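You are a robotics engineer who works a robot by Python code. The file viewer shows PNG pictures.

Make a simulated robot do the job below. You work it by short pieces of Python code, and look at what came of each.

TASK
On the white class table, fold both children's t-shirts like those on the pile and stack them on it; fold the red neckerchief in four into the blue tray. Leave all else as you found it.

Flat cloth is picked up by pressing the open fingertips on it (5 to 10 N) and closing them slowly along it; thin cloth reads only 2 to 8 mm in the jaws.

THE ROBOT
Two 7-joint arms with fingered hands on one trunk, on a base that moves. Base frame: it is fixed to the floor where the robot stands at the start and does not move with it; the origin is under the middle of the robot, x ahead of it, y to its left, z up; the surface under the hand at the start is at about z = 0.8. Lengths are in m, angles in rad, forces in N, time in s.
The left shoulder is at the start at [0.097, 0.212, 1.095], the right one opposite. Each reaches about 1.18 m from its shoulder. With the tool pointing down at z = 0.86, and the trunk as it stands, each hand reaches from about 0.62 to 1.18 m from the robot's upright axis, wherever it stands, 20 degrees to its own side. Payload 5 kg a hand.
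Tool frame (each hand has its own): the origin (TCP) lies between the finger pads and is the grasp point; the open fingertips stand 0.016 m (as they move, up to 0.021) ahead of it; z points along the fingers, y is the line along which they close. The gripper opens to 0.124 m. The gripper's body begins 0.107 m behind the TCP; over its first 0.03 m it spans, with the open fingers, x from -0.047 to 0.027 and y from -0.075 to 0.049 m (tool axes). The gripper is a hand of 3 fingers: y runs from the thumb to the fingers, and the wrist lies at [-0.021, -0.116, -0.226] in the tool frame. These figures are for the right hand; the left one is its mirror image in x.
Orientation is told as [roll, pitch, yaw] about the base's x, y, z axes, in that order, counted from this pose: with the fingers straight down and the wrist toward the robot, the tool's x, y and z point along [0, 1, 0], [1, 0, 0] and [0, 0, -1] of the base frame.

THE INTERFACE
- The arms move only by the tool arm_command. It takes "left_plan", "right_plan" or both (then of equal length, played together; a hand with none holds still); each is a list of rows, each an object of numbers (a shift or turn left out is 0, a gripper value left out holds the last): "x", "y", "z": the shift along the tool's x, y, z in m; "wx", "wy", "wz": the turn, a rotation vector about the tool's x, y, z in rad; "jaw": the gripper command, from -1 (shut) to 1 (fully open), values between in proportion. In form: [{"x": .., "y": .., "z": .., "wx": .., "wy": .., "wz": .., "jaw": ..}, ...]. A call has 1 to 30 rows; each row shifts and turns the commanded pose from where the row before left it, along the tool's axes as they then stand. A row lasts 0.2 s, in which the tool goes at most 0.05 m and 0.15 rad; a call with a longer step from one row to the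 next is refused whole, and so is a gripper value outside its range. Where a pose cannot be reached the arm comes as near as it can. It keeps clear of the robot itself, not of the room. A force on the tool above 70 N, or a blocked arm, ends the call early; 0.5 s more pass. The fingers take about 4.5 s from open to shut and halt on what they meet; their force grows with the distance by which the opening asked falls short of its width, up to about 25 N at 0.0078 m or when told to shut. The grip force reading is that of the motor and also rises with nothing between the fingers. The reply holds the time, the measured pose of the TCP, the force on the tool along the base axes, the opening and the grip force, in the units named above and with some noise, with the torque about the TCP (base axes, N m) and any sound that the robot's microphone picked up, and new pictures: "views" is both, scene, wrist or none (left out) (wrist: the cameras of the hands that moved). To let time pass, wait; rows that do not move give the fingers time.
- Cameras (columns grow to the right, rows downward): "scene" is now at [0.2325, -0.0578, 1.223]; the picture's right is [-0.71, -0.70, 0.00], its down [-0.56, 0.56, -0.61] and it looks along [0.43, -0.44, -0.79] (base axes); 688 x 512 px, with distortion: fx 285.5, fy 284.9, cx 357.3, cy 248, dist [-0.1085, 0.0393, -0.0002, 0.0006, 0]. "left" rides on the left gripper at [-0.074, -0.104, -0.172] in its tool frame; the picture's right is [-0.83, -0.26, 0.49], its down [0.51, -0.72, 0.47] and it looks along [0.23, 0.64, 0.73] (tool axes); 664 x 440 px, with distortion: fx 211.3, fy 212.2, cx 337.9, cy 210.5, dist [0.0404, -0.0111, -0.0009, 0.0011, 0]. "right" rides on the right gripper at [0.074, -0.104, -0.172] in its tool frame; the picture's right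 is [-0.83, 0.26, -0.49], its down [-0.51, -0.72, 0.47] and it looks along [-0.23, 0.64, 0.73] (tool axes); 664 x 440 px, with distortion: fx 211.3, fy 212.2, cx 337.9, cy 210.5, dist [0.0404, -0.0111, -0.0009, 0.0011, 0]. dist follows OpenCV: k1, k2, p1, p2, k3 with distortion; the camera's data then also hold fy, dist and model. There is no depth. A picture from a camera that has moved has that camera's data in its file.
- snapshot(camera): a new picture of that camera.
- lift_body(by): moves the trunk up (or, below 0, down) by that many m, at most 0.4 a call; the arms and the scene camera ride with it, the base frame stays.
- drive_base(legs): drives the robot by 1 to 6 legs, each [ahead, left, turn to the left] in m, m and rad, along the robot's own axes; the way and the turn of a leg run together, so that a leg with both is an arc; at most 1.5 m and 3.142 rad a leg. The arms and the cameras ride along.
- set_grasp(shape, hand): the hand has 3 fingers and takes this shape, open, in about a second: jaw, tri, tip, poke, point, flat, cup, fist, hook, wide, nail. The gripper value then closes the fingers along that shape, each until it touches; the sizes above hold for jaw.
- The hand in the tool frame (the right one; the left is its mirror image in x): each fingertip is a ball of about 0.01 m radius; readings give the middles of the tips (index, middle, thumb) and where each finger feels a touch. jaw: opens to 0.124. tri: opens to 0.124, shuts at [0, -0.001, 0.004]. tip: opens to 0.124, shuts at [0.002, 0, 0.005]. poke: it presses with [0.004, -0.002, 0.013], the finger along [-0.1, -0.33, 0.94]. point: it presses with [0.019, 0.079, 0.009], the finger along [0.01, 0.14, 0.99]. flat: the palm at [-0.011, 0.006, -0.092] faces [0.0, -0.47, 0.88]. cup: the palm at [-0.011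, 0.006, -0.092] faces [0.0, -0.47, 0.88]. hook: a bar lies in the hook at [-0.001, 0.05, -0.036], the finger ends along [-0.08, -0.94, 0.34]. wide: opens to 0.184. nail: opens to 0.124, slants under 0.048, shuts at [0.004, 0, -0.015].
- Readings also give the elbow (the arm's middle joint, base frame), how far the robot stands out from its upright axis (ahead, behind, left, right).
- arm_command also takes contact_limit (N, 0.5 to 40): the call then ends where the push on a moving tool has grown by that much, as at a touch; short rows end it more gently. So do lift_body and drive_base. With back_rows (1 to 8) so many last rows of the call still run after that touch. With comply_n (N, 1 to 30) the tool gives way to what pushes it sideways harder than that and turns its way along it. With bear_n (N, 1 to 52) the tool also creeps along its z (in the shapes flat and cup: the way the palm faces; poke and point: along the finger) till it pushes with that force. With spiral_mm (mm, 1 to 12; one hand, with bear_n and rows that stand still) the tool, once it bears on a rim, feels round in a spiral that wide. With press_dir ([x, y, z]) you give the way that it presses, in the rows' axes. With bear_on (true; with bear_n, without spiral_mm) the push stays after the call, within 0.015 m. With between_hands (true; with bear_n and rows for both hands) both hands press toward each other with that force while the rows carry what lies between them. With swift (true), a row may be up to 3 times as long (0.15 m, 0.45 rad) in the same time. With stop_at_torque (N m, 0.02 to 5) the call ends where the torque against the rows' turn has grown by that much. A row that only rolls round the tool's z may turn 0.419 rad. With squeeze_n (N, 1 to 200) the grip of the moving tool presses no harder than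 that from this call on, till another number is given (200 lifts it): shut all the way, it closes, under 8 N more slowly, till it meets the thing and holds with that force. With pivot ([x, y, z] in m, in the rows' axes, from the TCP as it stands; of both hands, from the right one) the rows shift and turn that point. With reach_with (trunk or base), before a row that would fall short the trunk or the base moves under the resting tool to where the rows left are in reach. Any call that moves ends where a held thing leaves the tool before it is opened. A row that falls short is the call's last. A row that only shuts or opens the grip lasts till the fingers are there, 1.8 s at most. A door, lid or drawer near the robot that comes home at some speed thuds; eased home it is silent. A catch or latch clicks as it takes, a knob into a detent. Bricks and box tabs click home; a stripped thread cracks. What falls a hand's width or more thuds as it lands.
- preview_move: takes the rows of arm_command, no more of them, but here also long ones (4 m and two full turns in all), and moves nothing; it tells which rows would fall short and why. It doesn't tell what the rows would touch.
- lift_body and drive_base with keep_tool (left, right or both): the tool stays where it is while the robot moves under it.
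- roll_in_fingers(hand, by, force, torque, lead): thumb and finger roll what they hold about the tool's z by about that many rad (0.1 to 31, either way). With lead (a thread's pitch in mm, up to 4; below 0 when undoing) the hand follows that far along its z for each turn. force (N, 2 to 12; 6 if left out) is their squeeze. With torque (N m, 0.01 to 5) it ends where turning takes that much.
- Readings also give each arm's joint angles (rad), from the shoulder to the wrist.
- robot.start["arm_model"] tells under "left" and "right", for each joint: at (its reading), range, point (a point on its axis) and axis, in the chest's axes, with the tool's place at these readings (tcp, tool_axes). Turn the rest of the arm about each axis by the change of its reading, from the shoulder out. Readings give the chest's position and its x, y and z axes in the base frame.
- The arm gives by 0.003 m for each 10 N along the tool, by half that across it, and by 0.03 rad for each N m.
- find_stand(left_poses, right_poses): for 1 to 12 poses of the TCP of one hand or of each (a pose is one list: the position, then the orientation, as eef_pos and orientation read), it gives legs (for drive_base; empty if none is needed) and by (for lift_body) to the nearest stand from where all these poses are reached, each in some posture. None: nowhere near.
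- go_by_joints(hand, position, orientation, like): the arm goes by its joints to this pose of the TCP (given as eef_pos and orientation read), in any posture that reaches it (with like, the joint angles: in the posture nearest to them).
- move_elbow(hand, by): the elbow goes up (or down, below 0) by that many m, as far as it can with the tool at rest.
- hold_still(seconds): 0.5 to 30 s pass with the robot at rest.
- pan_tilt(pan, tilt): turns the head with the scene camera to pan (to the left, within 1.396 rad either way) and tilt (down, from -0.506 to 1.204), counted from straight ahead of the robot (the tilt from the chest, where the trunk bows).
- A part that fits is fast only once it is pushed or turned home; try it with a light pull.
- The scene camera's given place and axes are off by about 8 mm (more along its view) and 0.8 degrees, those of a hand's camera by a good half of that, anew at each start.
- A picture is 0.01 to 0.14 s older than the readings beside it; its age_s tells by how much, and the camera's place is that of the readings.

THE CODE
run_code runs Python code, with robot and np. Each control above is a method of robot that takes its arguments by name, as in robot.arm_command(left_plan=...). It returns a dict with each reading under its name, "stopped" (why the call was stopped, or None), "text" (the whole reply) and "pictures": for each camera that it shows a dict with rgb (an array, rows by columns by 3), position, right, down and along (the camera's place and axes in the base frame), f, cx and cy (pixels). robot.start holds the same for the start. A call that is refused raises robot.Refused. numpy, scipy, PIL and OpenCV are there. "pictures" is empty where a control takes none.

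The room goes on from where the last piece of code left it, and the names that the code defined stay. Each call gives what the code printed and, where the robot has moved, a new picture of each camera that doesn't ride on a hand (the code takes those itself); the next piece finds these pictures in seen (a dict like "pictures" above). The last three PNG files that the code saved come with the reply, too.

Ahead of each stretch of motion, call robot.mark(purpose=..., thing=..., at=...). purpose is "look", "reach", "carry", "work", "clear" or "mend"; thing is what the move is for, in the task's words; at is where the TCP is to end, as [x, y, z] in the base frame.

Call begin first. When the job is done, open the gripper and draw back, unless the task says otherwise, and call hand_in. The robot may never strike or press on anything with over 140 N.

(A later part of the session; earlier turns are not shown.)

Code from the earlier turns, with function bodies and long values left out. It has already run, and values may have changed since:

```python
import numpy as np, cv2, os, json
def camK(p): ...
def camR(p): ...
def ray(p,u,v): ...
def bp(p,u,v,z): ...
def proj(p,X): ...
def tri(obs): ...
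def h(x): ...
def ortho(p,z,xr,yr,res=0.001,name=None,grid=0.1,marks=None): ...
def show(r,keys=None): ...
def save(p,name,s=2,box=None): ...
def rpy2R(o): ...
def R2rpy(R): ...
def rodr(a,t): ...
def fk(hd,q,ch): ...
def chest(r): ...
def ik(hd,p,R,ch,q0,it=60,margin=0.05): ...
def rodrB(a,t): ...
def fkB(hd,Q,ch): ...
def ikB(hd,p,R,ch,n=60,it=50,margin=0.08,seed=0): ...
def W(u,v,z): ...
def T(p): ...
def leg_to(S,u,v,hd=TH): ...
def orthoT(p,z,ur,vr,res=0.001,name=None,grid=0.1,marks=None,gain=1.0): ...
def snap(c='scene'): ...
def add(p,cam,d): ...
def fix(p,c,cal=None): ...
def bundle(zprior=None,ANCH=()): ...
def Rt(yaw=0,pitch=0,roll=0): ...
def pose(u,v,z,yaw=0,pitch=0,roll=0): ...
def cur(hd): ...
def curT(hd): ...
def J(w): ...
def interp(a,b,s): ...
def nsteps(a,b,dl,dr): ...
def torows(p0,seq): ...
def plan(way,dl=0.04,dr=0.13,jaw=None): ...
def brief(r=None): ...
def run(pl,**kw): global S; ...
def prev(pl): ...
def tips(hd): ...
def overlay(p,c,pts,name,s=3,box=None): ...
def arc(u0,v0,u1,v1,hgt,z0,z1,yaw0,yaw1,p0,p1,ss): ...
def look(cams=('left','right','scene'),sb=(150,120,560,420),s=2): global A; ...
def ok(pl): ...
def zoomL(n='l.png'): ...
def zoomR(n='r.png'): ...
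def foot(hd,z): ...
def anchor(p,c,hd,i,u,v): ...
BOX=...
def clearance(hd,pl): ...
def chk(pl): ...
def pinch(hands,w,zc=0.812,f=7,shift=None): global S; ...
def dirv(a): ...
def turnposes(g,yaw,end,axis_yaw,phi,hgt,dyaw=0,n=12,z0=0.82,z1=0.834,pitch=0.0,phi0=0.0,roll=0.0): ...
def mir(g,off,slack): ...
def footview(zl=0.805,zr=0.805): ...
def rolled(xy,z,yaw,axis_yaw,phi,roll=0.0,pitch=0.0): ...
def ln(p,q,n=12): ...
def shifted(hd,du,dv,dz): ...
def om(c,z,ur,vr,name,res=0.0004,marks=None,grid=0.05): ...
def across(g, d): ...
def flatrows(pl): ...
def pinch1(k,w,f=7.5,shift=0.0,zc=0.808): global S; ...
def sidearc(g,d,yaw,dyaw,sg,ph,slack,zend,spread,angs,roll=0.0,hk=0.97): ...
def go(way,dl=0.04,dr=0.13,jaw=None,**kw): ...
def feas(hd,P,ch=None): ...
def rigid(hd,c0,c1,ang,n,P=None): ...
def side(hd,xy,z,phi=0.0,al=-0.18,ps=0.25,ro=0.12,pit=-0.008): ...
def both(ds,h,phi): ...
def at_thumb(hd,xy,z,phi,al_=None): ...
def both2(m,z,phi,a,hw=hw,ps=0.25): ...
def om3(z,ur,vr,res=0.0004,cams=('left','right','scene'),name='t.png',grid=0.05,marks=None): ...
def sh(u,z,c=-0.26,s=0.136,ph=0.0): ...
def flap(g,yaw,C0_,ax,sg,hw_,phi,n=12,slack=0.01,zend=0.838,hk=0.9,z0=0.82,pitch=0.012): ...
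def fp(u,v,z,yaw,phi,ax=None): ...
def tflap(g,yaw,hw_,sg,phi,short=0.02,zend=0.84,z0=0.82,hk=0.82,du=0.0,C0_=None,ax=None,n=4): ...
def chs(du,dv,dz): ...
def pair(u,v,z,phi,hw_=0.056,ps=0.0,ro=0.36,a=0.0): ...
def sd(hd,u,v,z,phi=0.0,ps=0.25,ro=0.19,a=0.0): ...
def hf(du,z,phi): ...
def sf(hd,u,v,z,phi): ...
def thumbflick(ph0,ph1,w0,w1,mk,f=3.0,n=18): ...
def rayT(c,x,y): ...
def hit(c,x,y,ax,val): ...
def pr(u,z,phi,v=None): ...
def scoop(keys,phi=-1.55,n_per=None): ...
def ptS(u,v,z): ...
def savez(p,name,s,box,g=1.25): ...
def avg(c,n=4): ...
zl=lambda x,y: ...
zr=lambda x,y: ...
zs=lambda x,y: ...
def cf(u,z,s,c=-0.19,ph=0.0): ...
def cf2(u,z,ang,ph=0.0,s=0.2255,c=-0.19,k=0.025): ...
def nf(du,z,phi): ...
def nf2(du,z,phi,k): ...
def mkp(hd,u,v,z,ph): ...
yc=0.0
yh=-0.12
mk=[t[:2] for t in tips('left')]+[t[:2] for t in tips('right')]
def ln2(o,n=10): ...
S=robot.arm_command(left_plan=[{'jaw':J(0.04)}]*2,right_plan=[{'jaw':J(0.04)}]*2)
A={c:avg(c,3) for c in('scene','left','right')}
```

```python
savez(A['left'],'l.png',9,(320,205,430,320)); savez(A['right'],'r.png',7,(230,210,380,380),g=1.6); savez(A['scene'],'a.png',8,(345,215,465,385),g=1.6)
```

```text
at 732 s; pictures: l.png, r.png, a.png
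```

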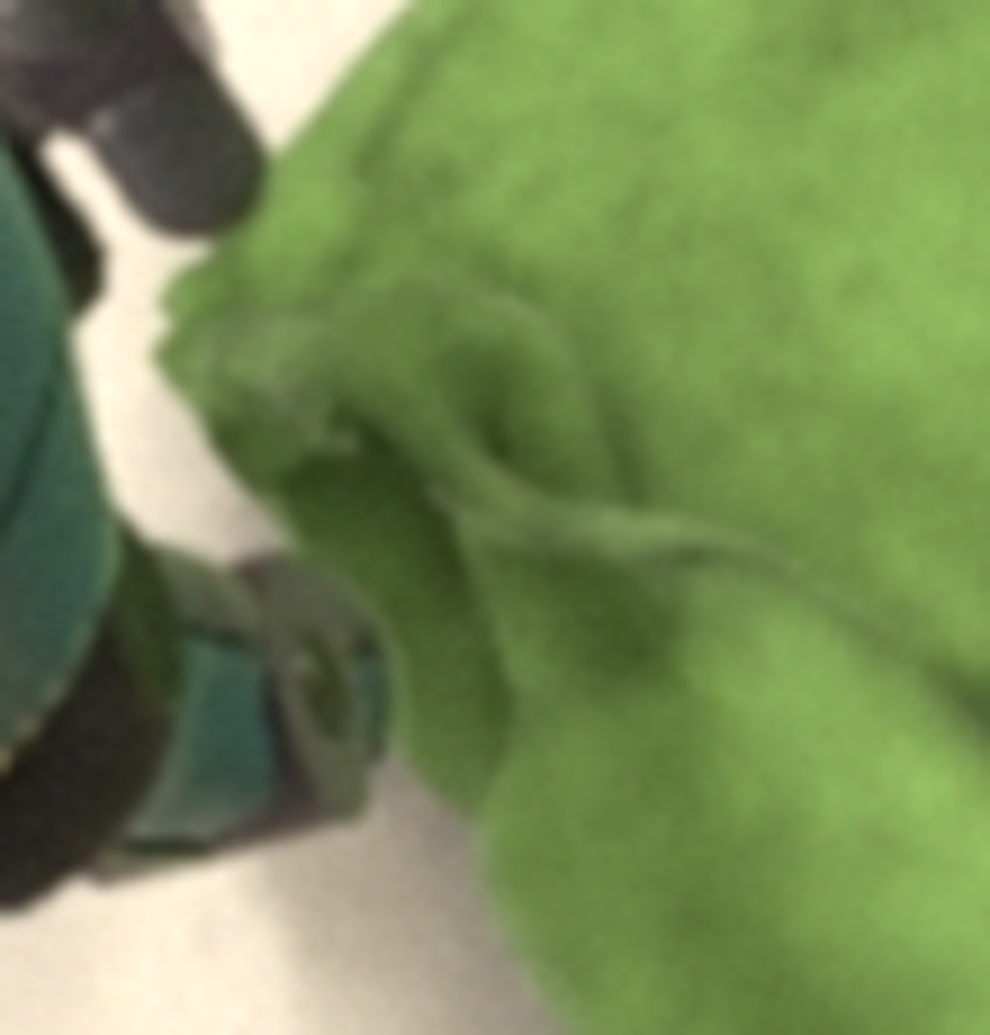

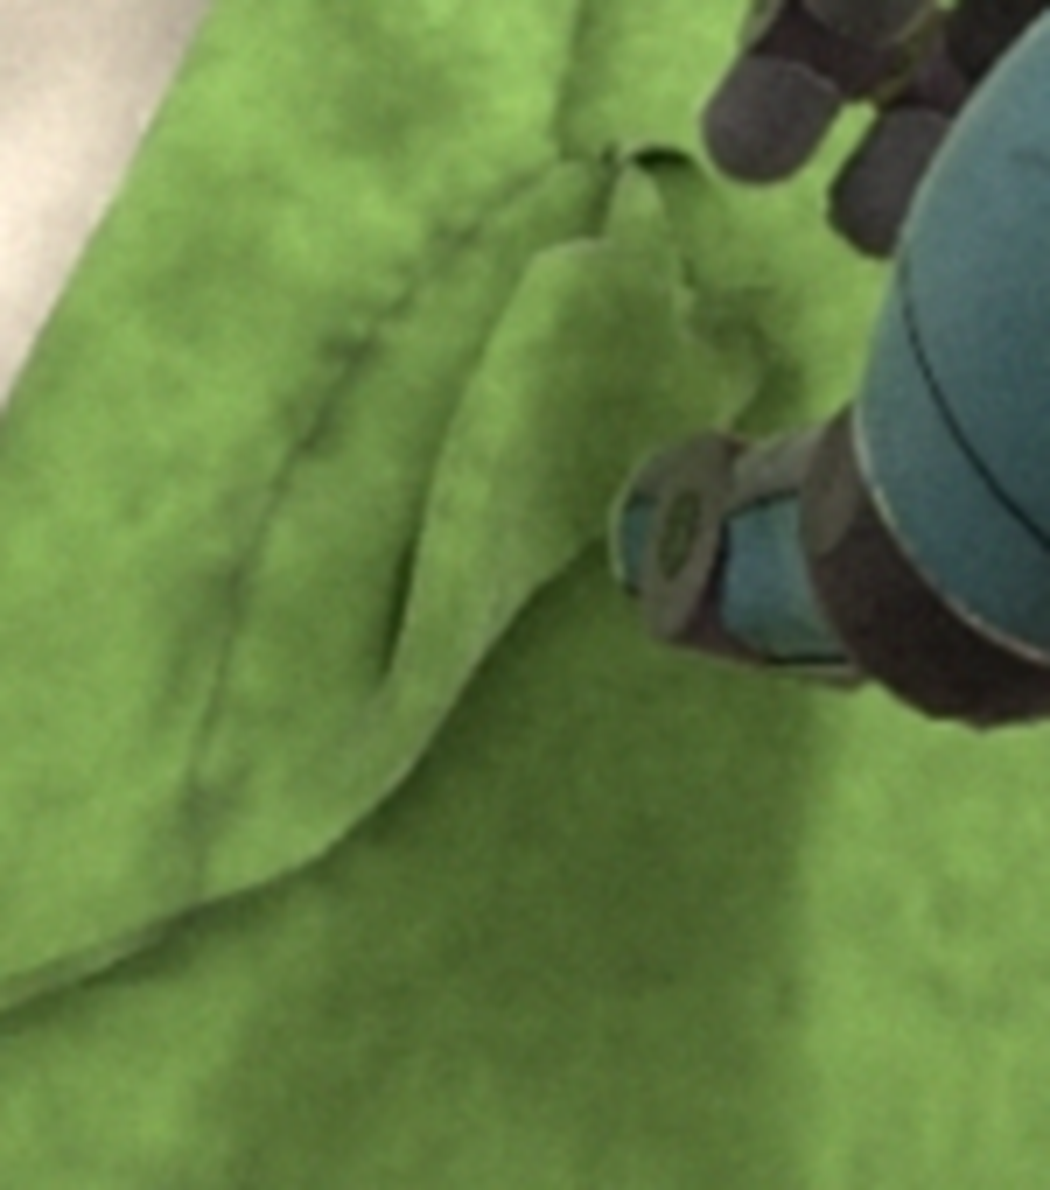

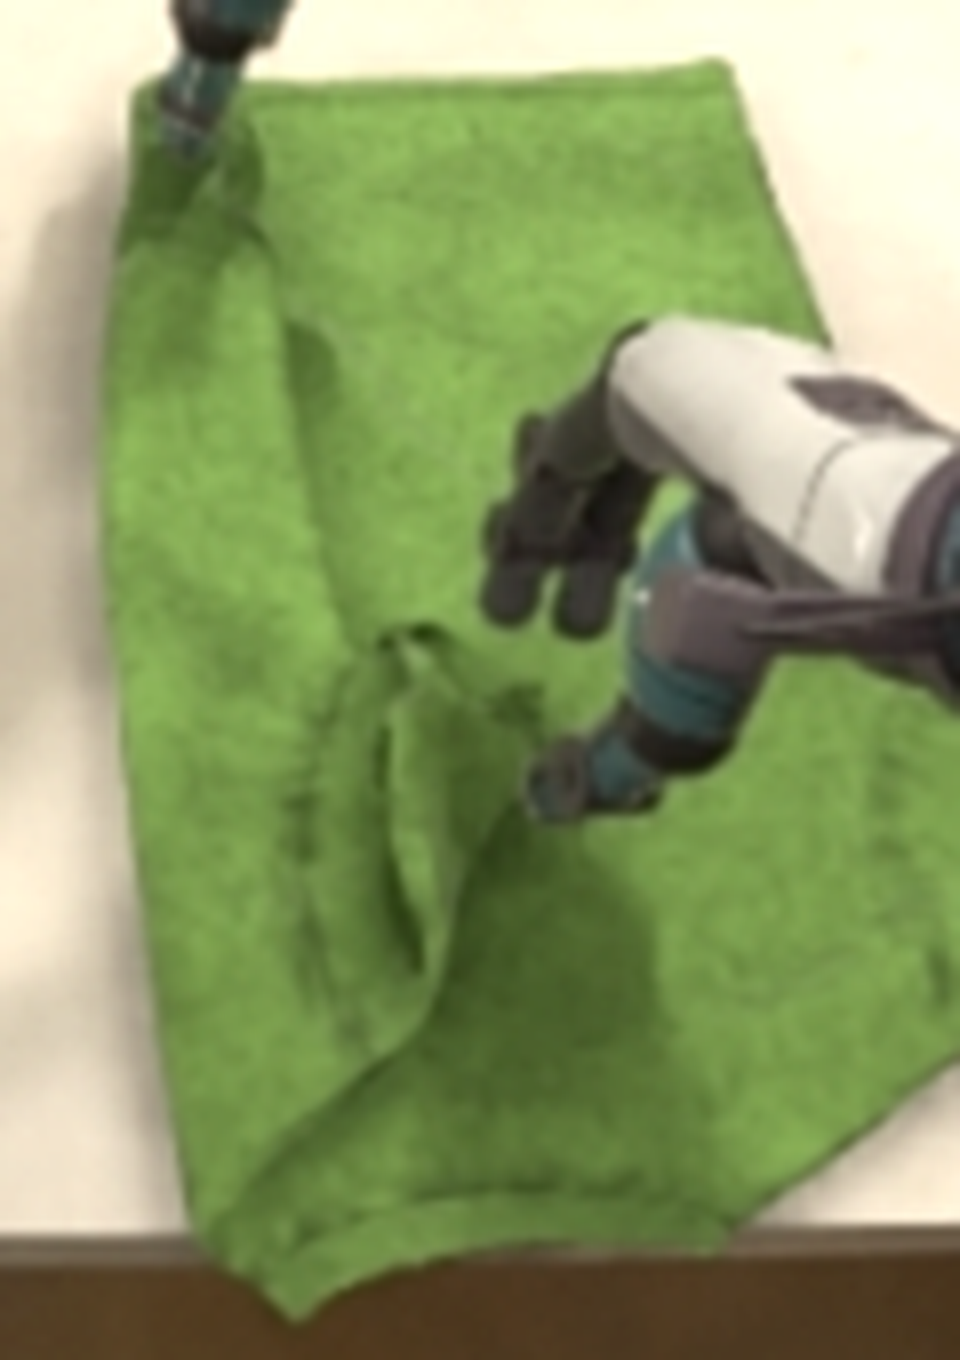

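```python
def flick(spec,w0=0.02,w1=0.124,n=18):
    """spec: {hand:(pinned 'fingers'|'thumb', yaw, pitch0, pitch1)}"""
    pl={}
    for hd,(pin,yaw,ph0,ph1) in spec.items():
        sg=1 if pin=='fingers' else -1
        p,R=cur(hd); F=p+R@np.array([0,sg*(w0/2+0.01),0.005]); seq=[]; jw=[]
        for s in np.linspace(0,1,n+1)[1:]:
            w=w0+(w1-w0)*s; R2=Rt(yaw,ph0+(ph1-ph0)*s,0); seq.append((F-R2@np.array([0,sg*(w/2+0.01),0.005]),R2)); jw.append(J(w))
        rows=torows((p,R),seq)
        for r_,j in zip(rows,jw): r_['jaw']=j
        pl[hd+'_plan']=[{}]*3+rows+[{}]*2
    return pl
yl=-0.62; yr=1.5
gl=np.array([0.768,-0.141])+0.02*dirv(yl); gr=np.array([0.54,-0.16])-0.02*dirv(yr)
print(gl,gr,feas('left',pose(*gl,0.825,yl,0,0)),feas('right',pose(*gr,0.825,yr,0.04,0)),feas('right',pose(gr[0],gr[1]-0.05,0.825,yr,0.04,0)))
way={'left':[pose(gl[0],gl[1],0.872,yl,-0.03,0),pose(*gl,0.838,yl,-0.03,0)],'right':[pose(gr[0],gr[1]-0.005,0.875,yr,0.05,0),pose(*gr,0.841,yr,0.05,0)]}
print(chk(plan(way,dl=[0.035,0.015],dr=0.14)))
```

```text
[ 0.78427757 -0.1526207 ] [ 0.53858526 -0.1799499 ] (0.8, array([0.49, 0.29, 1.2 ])) (0.48, array([ 0.27, -0.62,  0.97])) (0.47, array([ 0.24, -0.64,  0.98]))
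reach True {'left': (0.115, 'palm', 'table', 13), 'right': (0.12, 'palm', 'table', 13)}
True
at 732 s; pictures: scene
```

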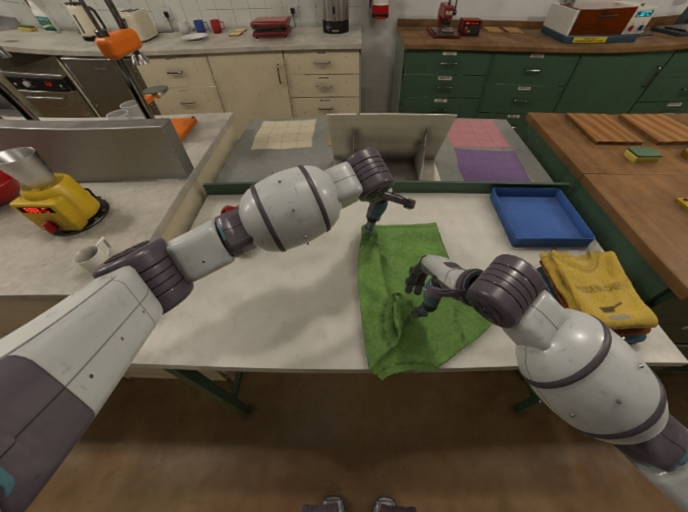

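```python
yl=-0.5
gl=np.array([0.763,-0.139])+0.02*dirv(yl)
robot.mark(purpose='work',thing='green t-shirt',at=[float(x) for x in W(0.535,-0.232,0.822)])
way={'left':[pose(gl[0],gl[1],0.872,yl,-0.02,0),pose(*gl,0.838,yl,-0.02,0)],'right':[pose(gr[0],gr[1]-0.005,0.875,yr,0.05,0),pose(*gr,0.841,yr,0.05,0)]}
go(way,dl=[0.035,0.015],dr=0.14,jaw={'left':J(0.02),'right':J(0.02)})
run(plan({'left':[shifted('left',0,0,-0.022)],'right':[shifted('right',0,0,-0.022)]},dl=0.004),contact_limit=2.5)
pl=flick({'left':('thumb',yl,-0.02,0.0),'right':('fingers',yr,0.05,0.02)})
S=robot.arm_command(**pl,bear_n=2.5); brief(); print(tips('left'),tips('right'))
go({'left':[shifted('left',0,0,0.04)],'right':[shifted('right',0,0,0.04)]},dl=0.02)
A={c:avg(c,3) for c in('scene','left','right')}
save(A['left'],'l.png'); save(A['right'],'r.png')
om3(0.81,(0.37,0.92),(-0.38,-0.06),0.0006,marks=ln2(0.094))
```

```text
reach True {'left': (0.116, 'palm', 'table', 13), 'right': (0.12, 'palm', 'table', 13)}
t 735.8 stopped None
  left [ 0.7808 -0.1509  0.8377 -0.503  -0.021  -0.005 ] F [0.3, -0.1, -0.1] w 0.0201 g 0.1 elb [0.42 0.28 1.05]
  right [ 0.5386 -0.1806  0.8408  1.497   0.052   0.003 ] F [0.2, 0.5, 0.4] w 0.0198 g 0.1 elb [ 0.29 -0.64  1.  ]
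t 737.8 stopped stopped in row 6 (right hand): the force on the tool changed by as much as was asked; the commanded pose now lies on the row's line, as far along as the tool got
  left [ 0.7801 -0.1508  0.8191 -0.503  -0.021  -0.005 ] F [0.7, 0.0, 1.1] w 0.0209 g 0.2 elb [0.42 0.28 1.05]
  right [ 0.5386 -0.181   0.8224  1.497   0.052   0.003 ] F [0.3, -0.1, 2.0] w 0.0205 g 0.0 elb [ 0.29 -0.64  1.  ]
t 743.0 stopped None
  left [ 0.8257 -0.1752  0.8154 -0.498  -0.003   0.002 ] F [-0.2, -0.1, 1.0] w 0.1193 g 0.0 elb [0.44 0.23 1.05]
  right [ 0.5352 -0.2328  0.8219  1.502   0.016  -0.007 ] F [1.3, 0.5, 1.6] w 0.1182 g 0.1 elb [ 0.25 -0.68  1.02]
[[ 0.8844 -0.2171  0.8122]
 [ 0.9008 -0.1985  0.8113]
 [ 0.7616 -0.1401  0.8131]] [[ 0.5318 -0.1652  0.816 ]
 [ 0.5563 -0.1614  0.8171]
 [ 0.5302 -0.3042  0.8205]]
reach True {'left': (0.113, 'palm', 'table', 0), 'right': (0.12, 'palm', 'table', 0)}
t 744.4 stopped None
  left [ 0.8264 -0.176   0.8549 -0.498  -0.002   0.002 ] F [0.5, -0.4, -0.3] w 0.1174 g 0.0 elb [0.45 0.24 1.06]
  right [ 0.5358 -0.233   0.861   1.504   0.017  -0.007 ] F [0.5, 0.6, 0.1] w 0.1224 g 0.0 elb [ 0.26 -0.68  1.03]
at 746 s; pictures: scene, l.png, r.png, t.png
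```

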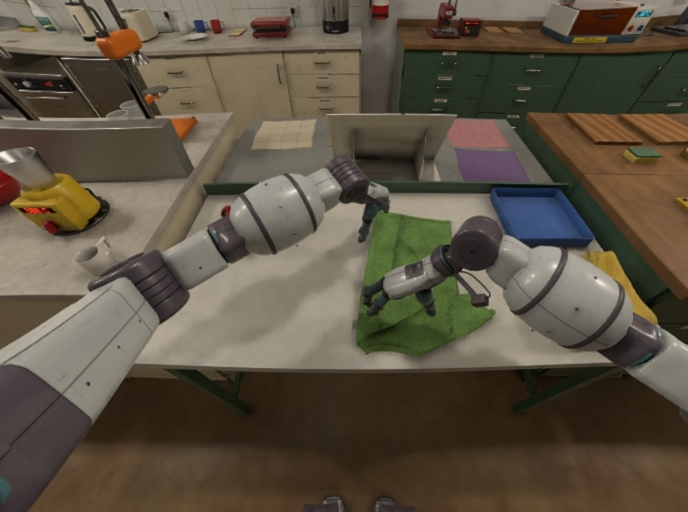

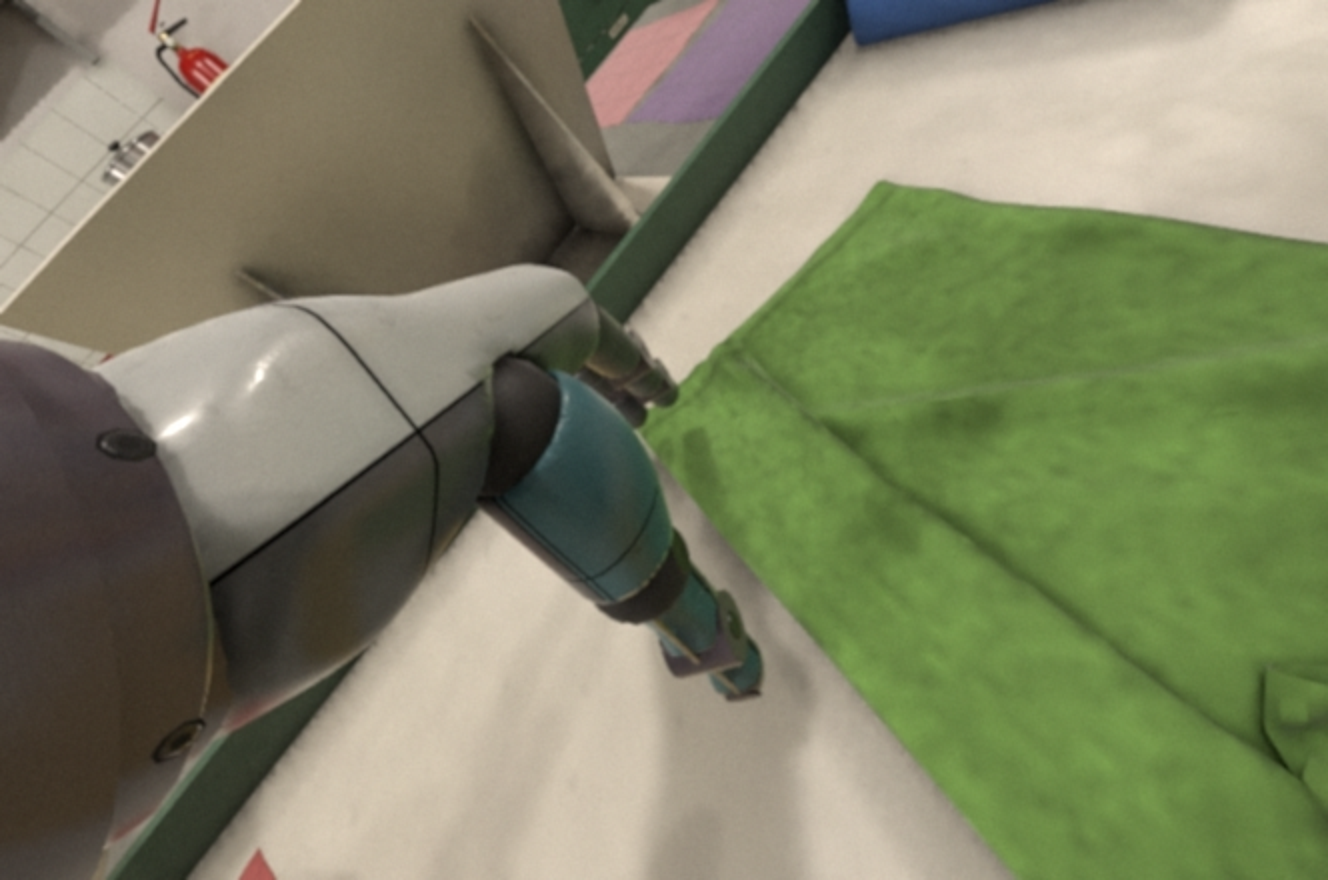

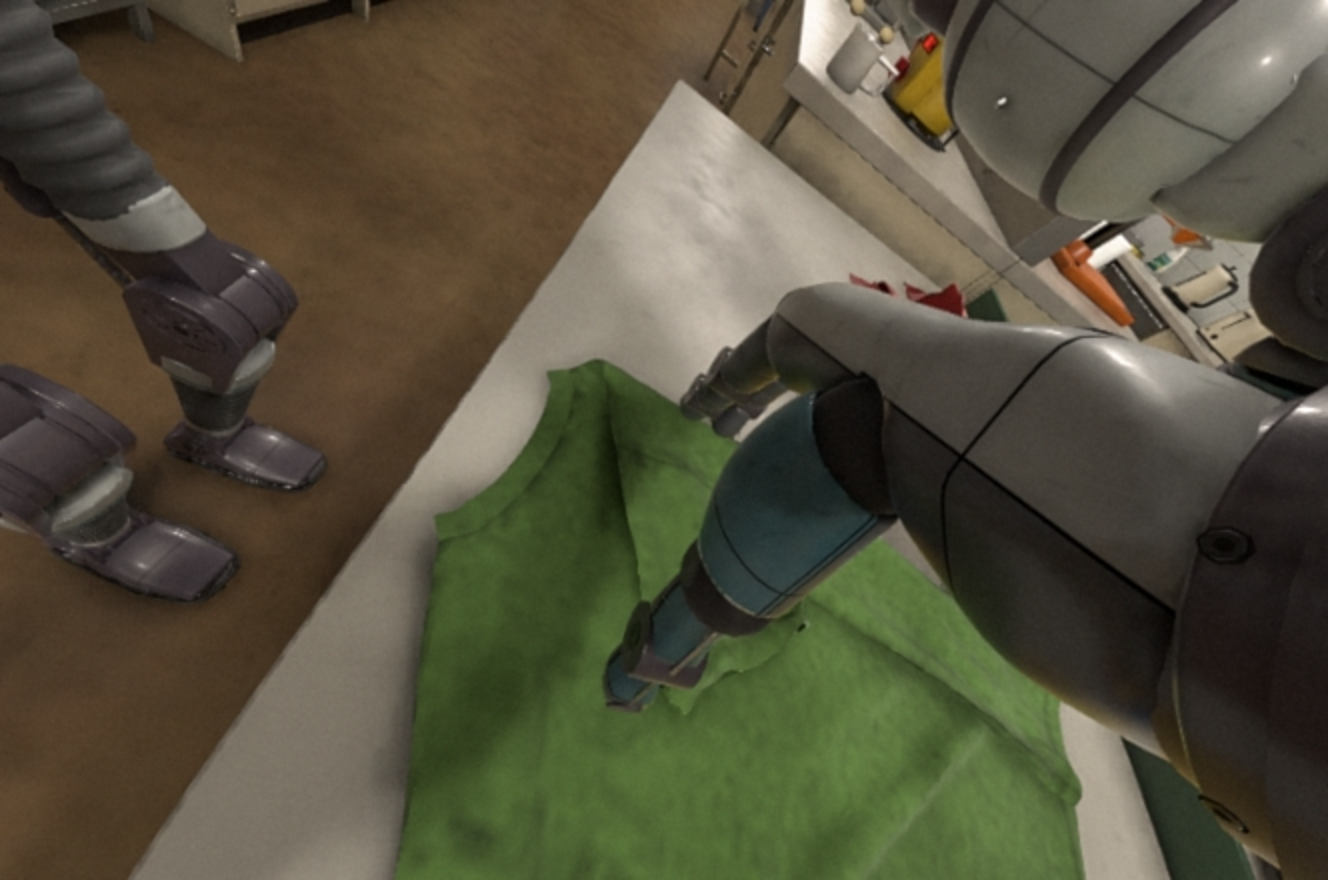

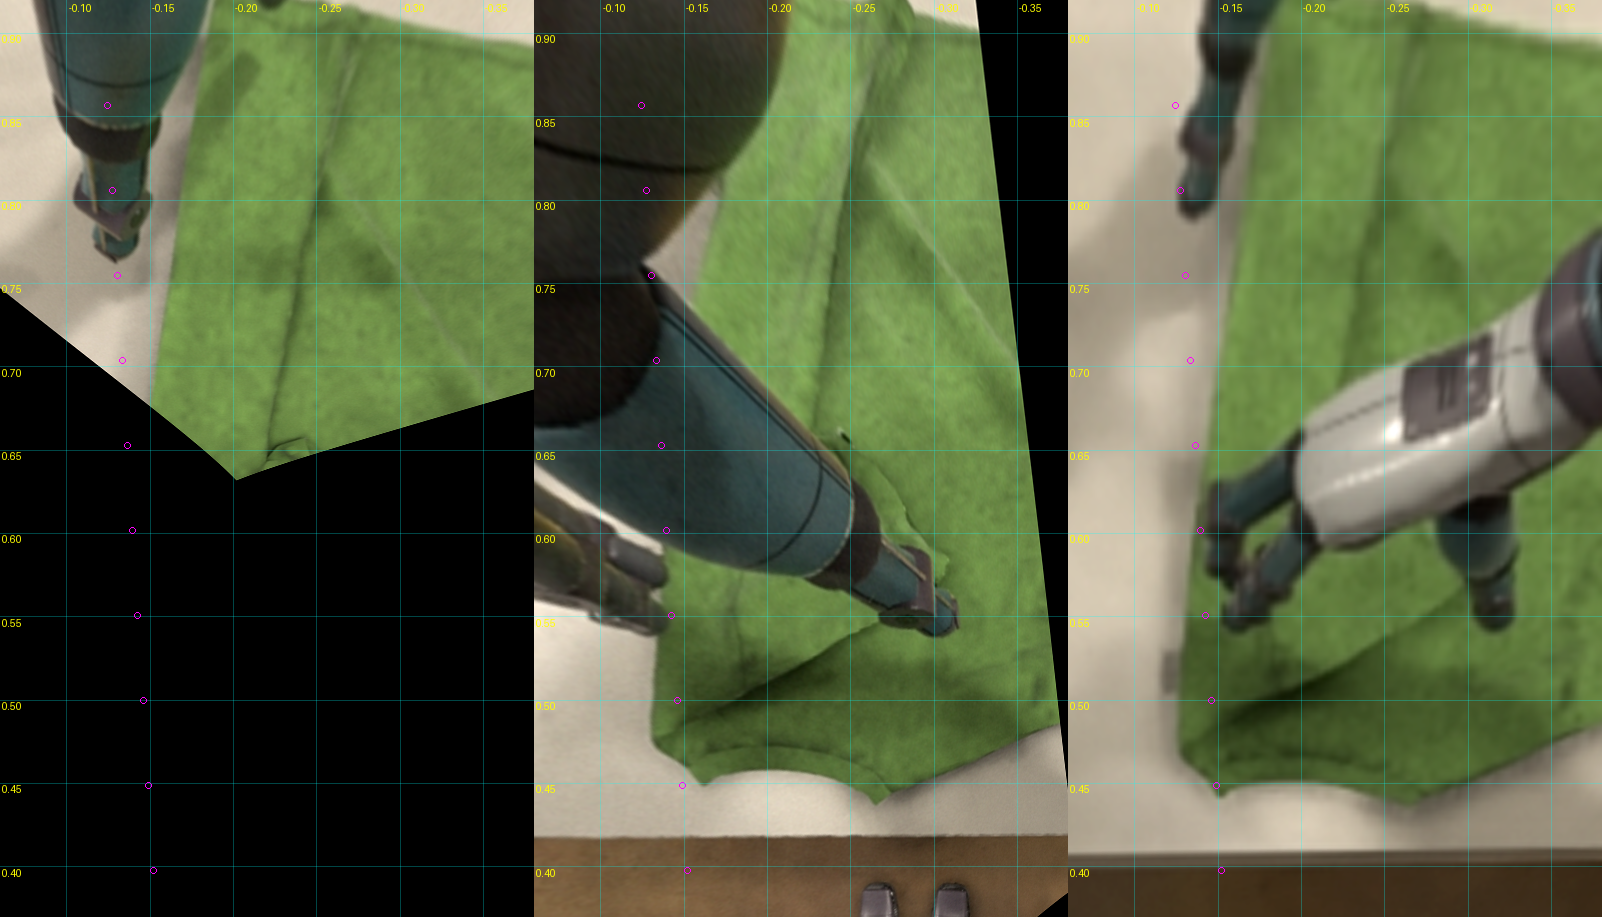

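```python
om3(0.806,(0.40,0.96),(-0.56,-0.08),0.00075,grid=0.05)
savez(A['scene'],'a.png',7,(345,200,510,370),g=1.5)
```

```text
at 746 s; pictures: t.png, a.png
```

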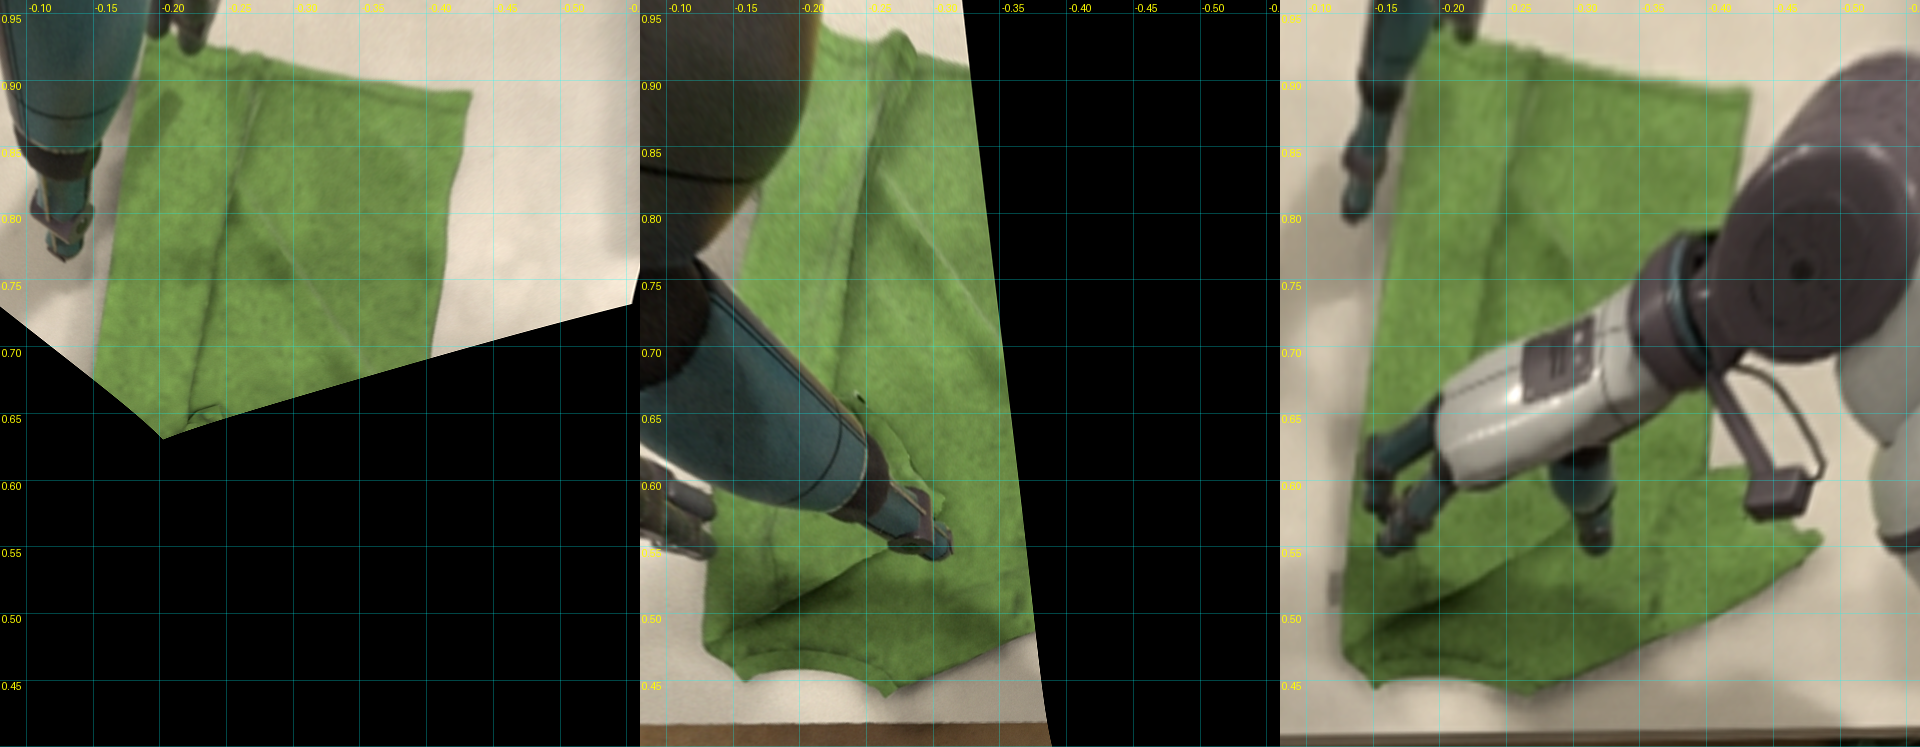

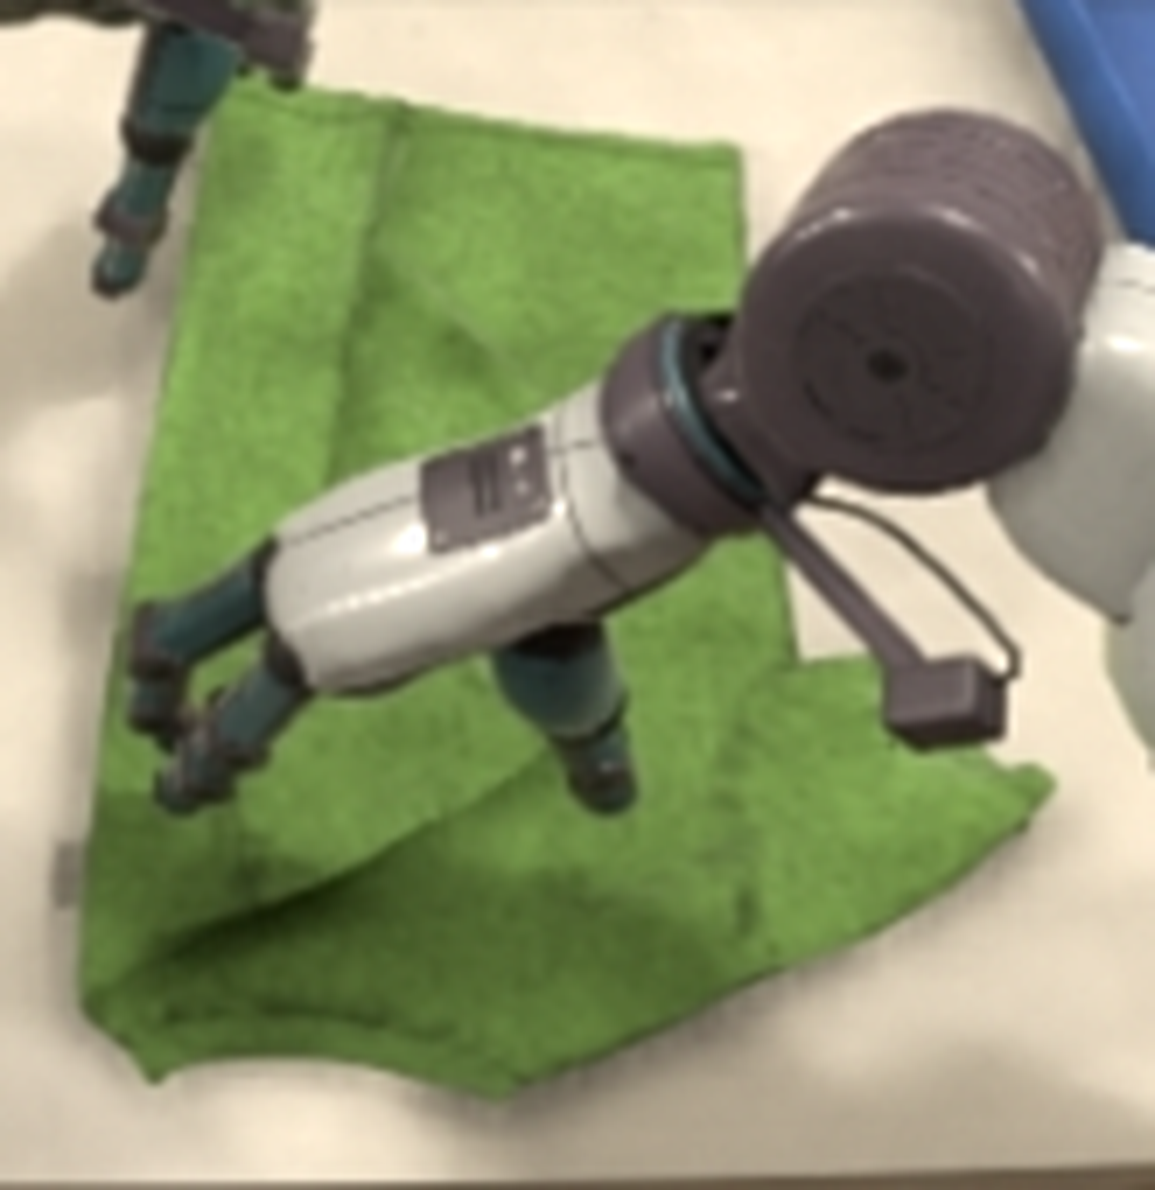

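```python
BOX[2]=((0.45,0.72),(-0.85,-0.62),0.895,'pile')
CC=np.array([0.63,-0.2325]); AX=-0.118
gc=np.array([0.562,-0.446]); gh=np.array([0.853,-0.409]); yc=0.0; yh=0.03
print([feas('left',p) for p in [pose(*gc,0.82,yc)]+tflap(gc,yc,0.112,-1,1.05,short=0)[3::4]])
print([feas('right',p) for p in [pose(*gh,0.82,yh)]+tflap(gh,yh,0.105,-1,0.95,short=0)[3::4]])
robot.mark(purpose='reach',thing='green t-shirt',at=[float(x) for x in W(*gc,0.82)])
way={'left':[pose(0.78,-0.15,0.895,-0.4,0.012,0),pose(0.60,-0.22,0.90,-0.15,0.012,0),pose(0.562,-0.42,0.878,yc,0.012,0),pose(*gc,0.85,yc,0.012,0)],
     'right':[pose(0.62,-0.42,0.91,0.8,0.012,0.05),pose(0.81,-0.46,0.90,0.3,0.012,0),pose(0.85,-0.415,0.872,yh,0.012,0),pose(*gh,0.85,yh,0.012,0)]}
go(way,dl=[0.04,0.04,0.04,0.015],jaw={'left':J(0.034),'right':J(0.034)})
look(['left','right'])
mk=[t[:2] for t in tips('left')]+[t[:2] for t in tips('right')]
om3(0.806,(0.44,0.96),(-0.54,-0.20),0.0006,marks=mk)
```

```text
[(0.32, array([0.46, 0.02, 1.04])), (0.47, array([0.31, 0.14, 0.91])), (0.55, array([0.36, 0.38, 1.09]))]
[(0.61, array([ 0.31, -0.44,  0.92])), (0.44, array([ 0.35, -0.36,  0.92])), (0.34, array([ 0.43, -0.42,  1.  ]))]
left hand would fall short: row 20 (row 20: the arm would meet the other arm; short by 0.005 m and 0.0 rad; the last pose is in reach with the trunk moved by -0.2 m; with reach_with the robot looks for a place from which the rows are in reach)
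left fingertips at the last pose, as now bent (base frame): [[0.386, -0.677, 0.845], [0.396, -0.655, 0.844], [0.26, -0.609, 0.849]]
right fingertips at the last pose, as now bent (base frame): [[0.671, -0.746, 0.842], [0.664, -0.768, 0.842], [0.538, -0.699, 0.848]]
reach False {'left': (0.104, 'elbow', 'table', 19), 'right': (0.095, 'elbow', 'pile', 19)}
Traceback (most recent call last):
  File "code210", line 9, in <module>
    go(way,dl=[0.04,0.04,0.04,0.015],jaw={'left':J(0.034),'right':J(0.034)})
    ~~^^^^^^^^^^^^^^^^^^^^^^^^^^^^^^^^^^^^^^^^^^^^^^^^^^^^^^^^^^^^^^^^^^^^^^
  File "code72", line 4, in go
    if not chk(pl): raise RuntimeError('check failed, nothing moved')
                    ^^^^^^^^^^^^^^^^^^^^^^^^^^^^^^^^^^^^^^^^^^^^^^^^^
RuntimeError: check failed, nothing moved
at 746 s; pictures: scene
```

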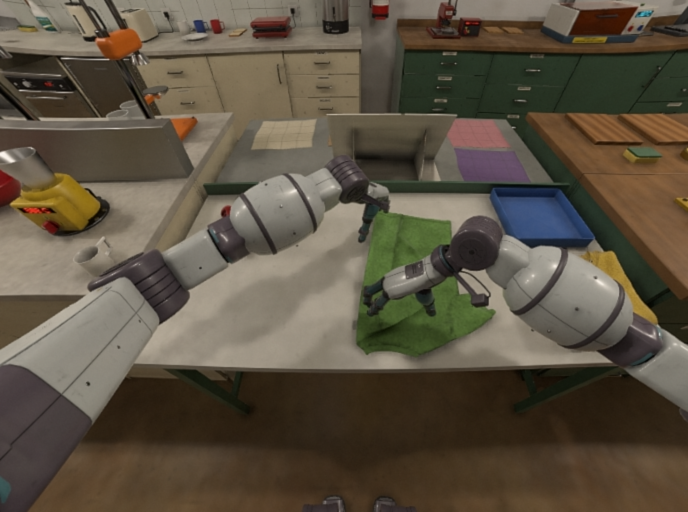

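```python
def prev_way(way,dv=0.0,du=0.0):
    pl={}
    for k,v in way.items():
        pl[k+'_plan']=torows(cur(k),[(p+W(du,dv,0),R) for p,R in v])
    return robot.preview_move(**pl)['text'].split('\n')[0][:260]
print(T(np.r_[S['robot x, y, heading'][:2],0]))
for dv in (0,0.11):
  for yc_,yh_ in ((0,0.03),(-0.2,0.2),(-0.35,0.3)):
    gc=np.array([0.56,-0.442])
    way={'left':[pose(0.78,-0.15-dv,0.895,-0.4,0.012,0),pose(0.60,-0.22,0.90,-0.15,0.012,0),pose(0.562,-0.42,0.878,yc_,0.012,0),pose(*gc,0.82,yc_,0.012,0)]+tflap(gc,yc_,0.112,-1,1.05,short=0),
     'right':[pose(0.62,-0.42,0.91,0.8,0.012,0.05),pose(0.81,-0.46,0.90,0.3,0.012,0),pose(0.85,-0.415,0.872,yh_,0.012,0),pose(*gh,0.82,yh_,0.012,0)]+tflap(gh,yh_,0.105,-1,0.95,short=0)}
    print(dv,yc_,yh_,prev_way(way,dv))
```

```text
[ 0.0267267  -0.13391808  0.        ]
0 0 0.03 every row is in reach
0 -0.2 0.2 every row is in reach
0 -0.35 0.3 every row is in reach
0.11 0 0.03 every row is in reach
0.11 -0.2 0.2 every row is in reach
0.11 -0.35 0.3 every row is in reach
at 749 s; pictures: scene
```

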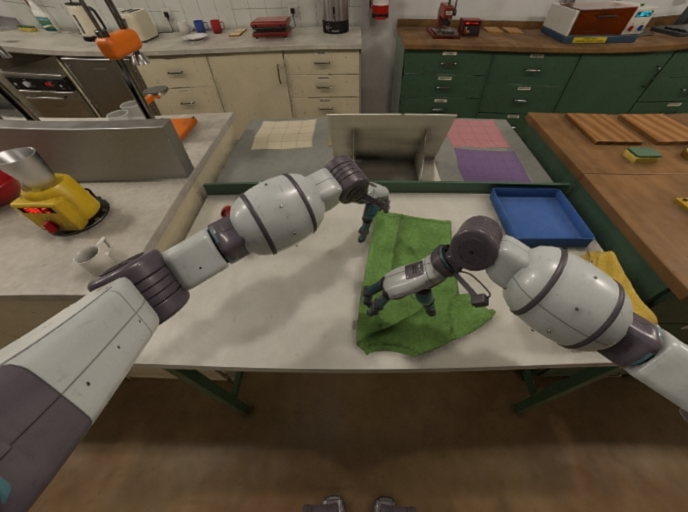

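```python
gc=np.array([0.56,-0.443]); gh=np.array([0.853,-0.408]); yc=-0.15; yh=0.16
robot.mark(purpose='reach',thing='green t-shirt',at=[float(x) for x in W(*gc,0.82)])
way={'left':[pose(0.78,-0.15,0.895,-0.4,0.012,0),pose(0.60,-0.22,0.90,-0.25,0.012,0),pose(0.56,-0.42,0.878,yc,0.012,0),pose(*gc,0.85,yc,0.012,0)],
     'right':[pose(0.62,-0.42,0.91,0.8,0.012,0.05),pose(0.81,-0.46,0.90,0.35,0.012,0),pose(0.85,-0.415,0.872,yh,0.012,0),pose(*gh,0.85,yh,0.012,0)]}
go(way,dl=[0.04,0.04,0.04,0.015],jaw={'left':J(0.034),'right':J(0.034)})
look(['left','right'])
mk=[t[:2] for t in tips('left')]+[t[:2] for t in tips('right')]
om3(0.806,(0.44,0.96),(-0.54,-0.20),0.0006,marks=mk)
```

```text
reach True {'left': (0.105, 'elbow', 'table', 19), 'right': (0.099, 'elbow', 'pile', 19)}
t 753.8 stopped None
  left [ 0.5601 -0.4433  0.8503 -0.157   0.018  -0.003 ] F [0.4, -0.2, -0.2] w 0.0338 g 0.1 elb [0.41 0.03 0.98]
  right [ 0.8525 -0.4097  0.849   0.16    0.014   0.002 ] F [0.2, 0.3, 0.6] w 0.0357 g 0.0 elb [ 0.34 -0.62  1.03]
at 754 s; pictures: scene, l.png, r.png, t.png
```

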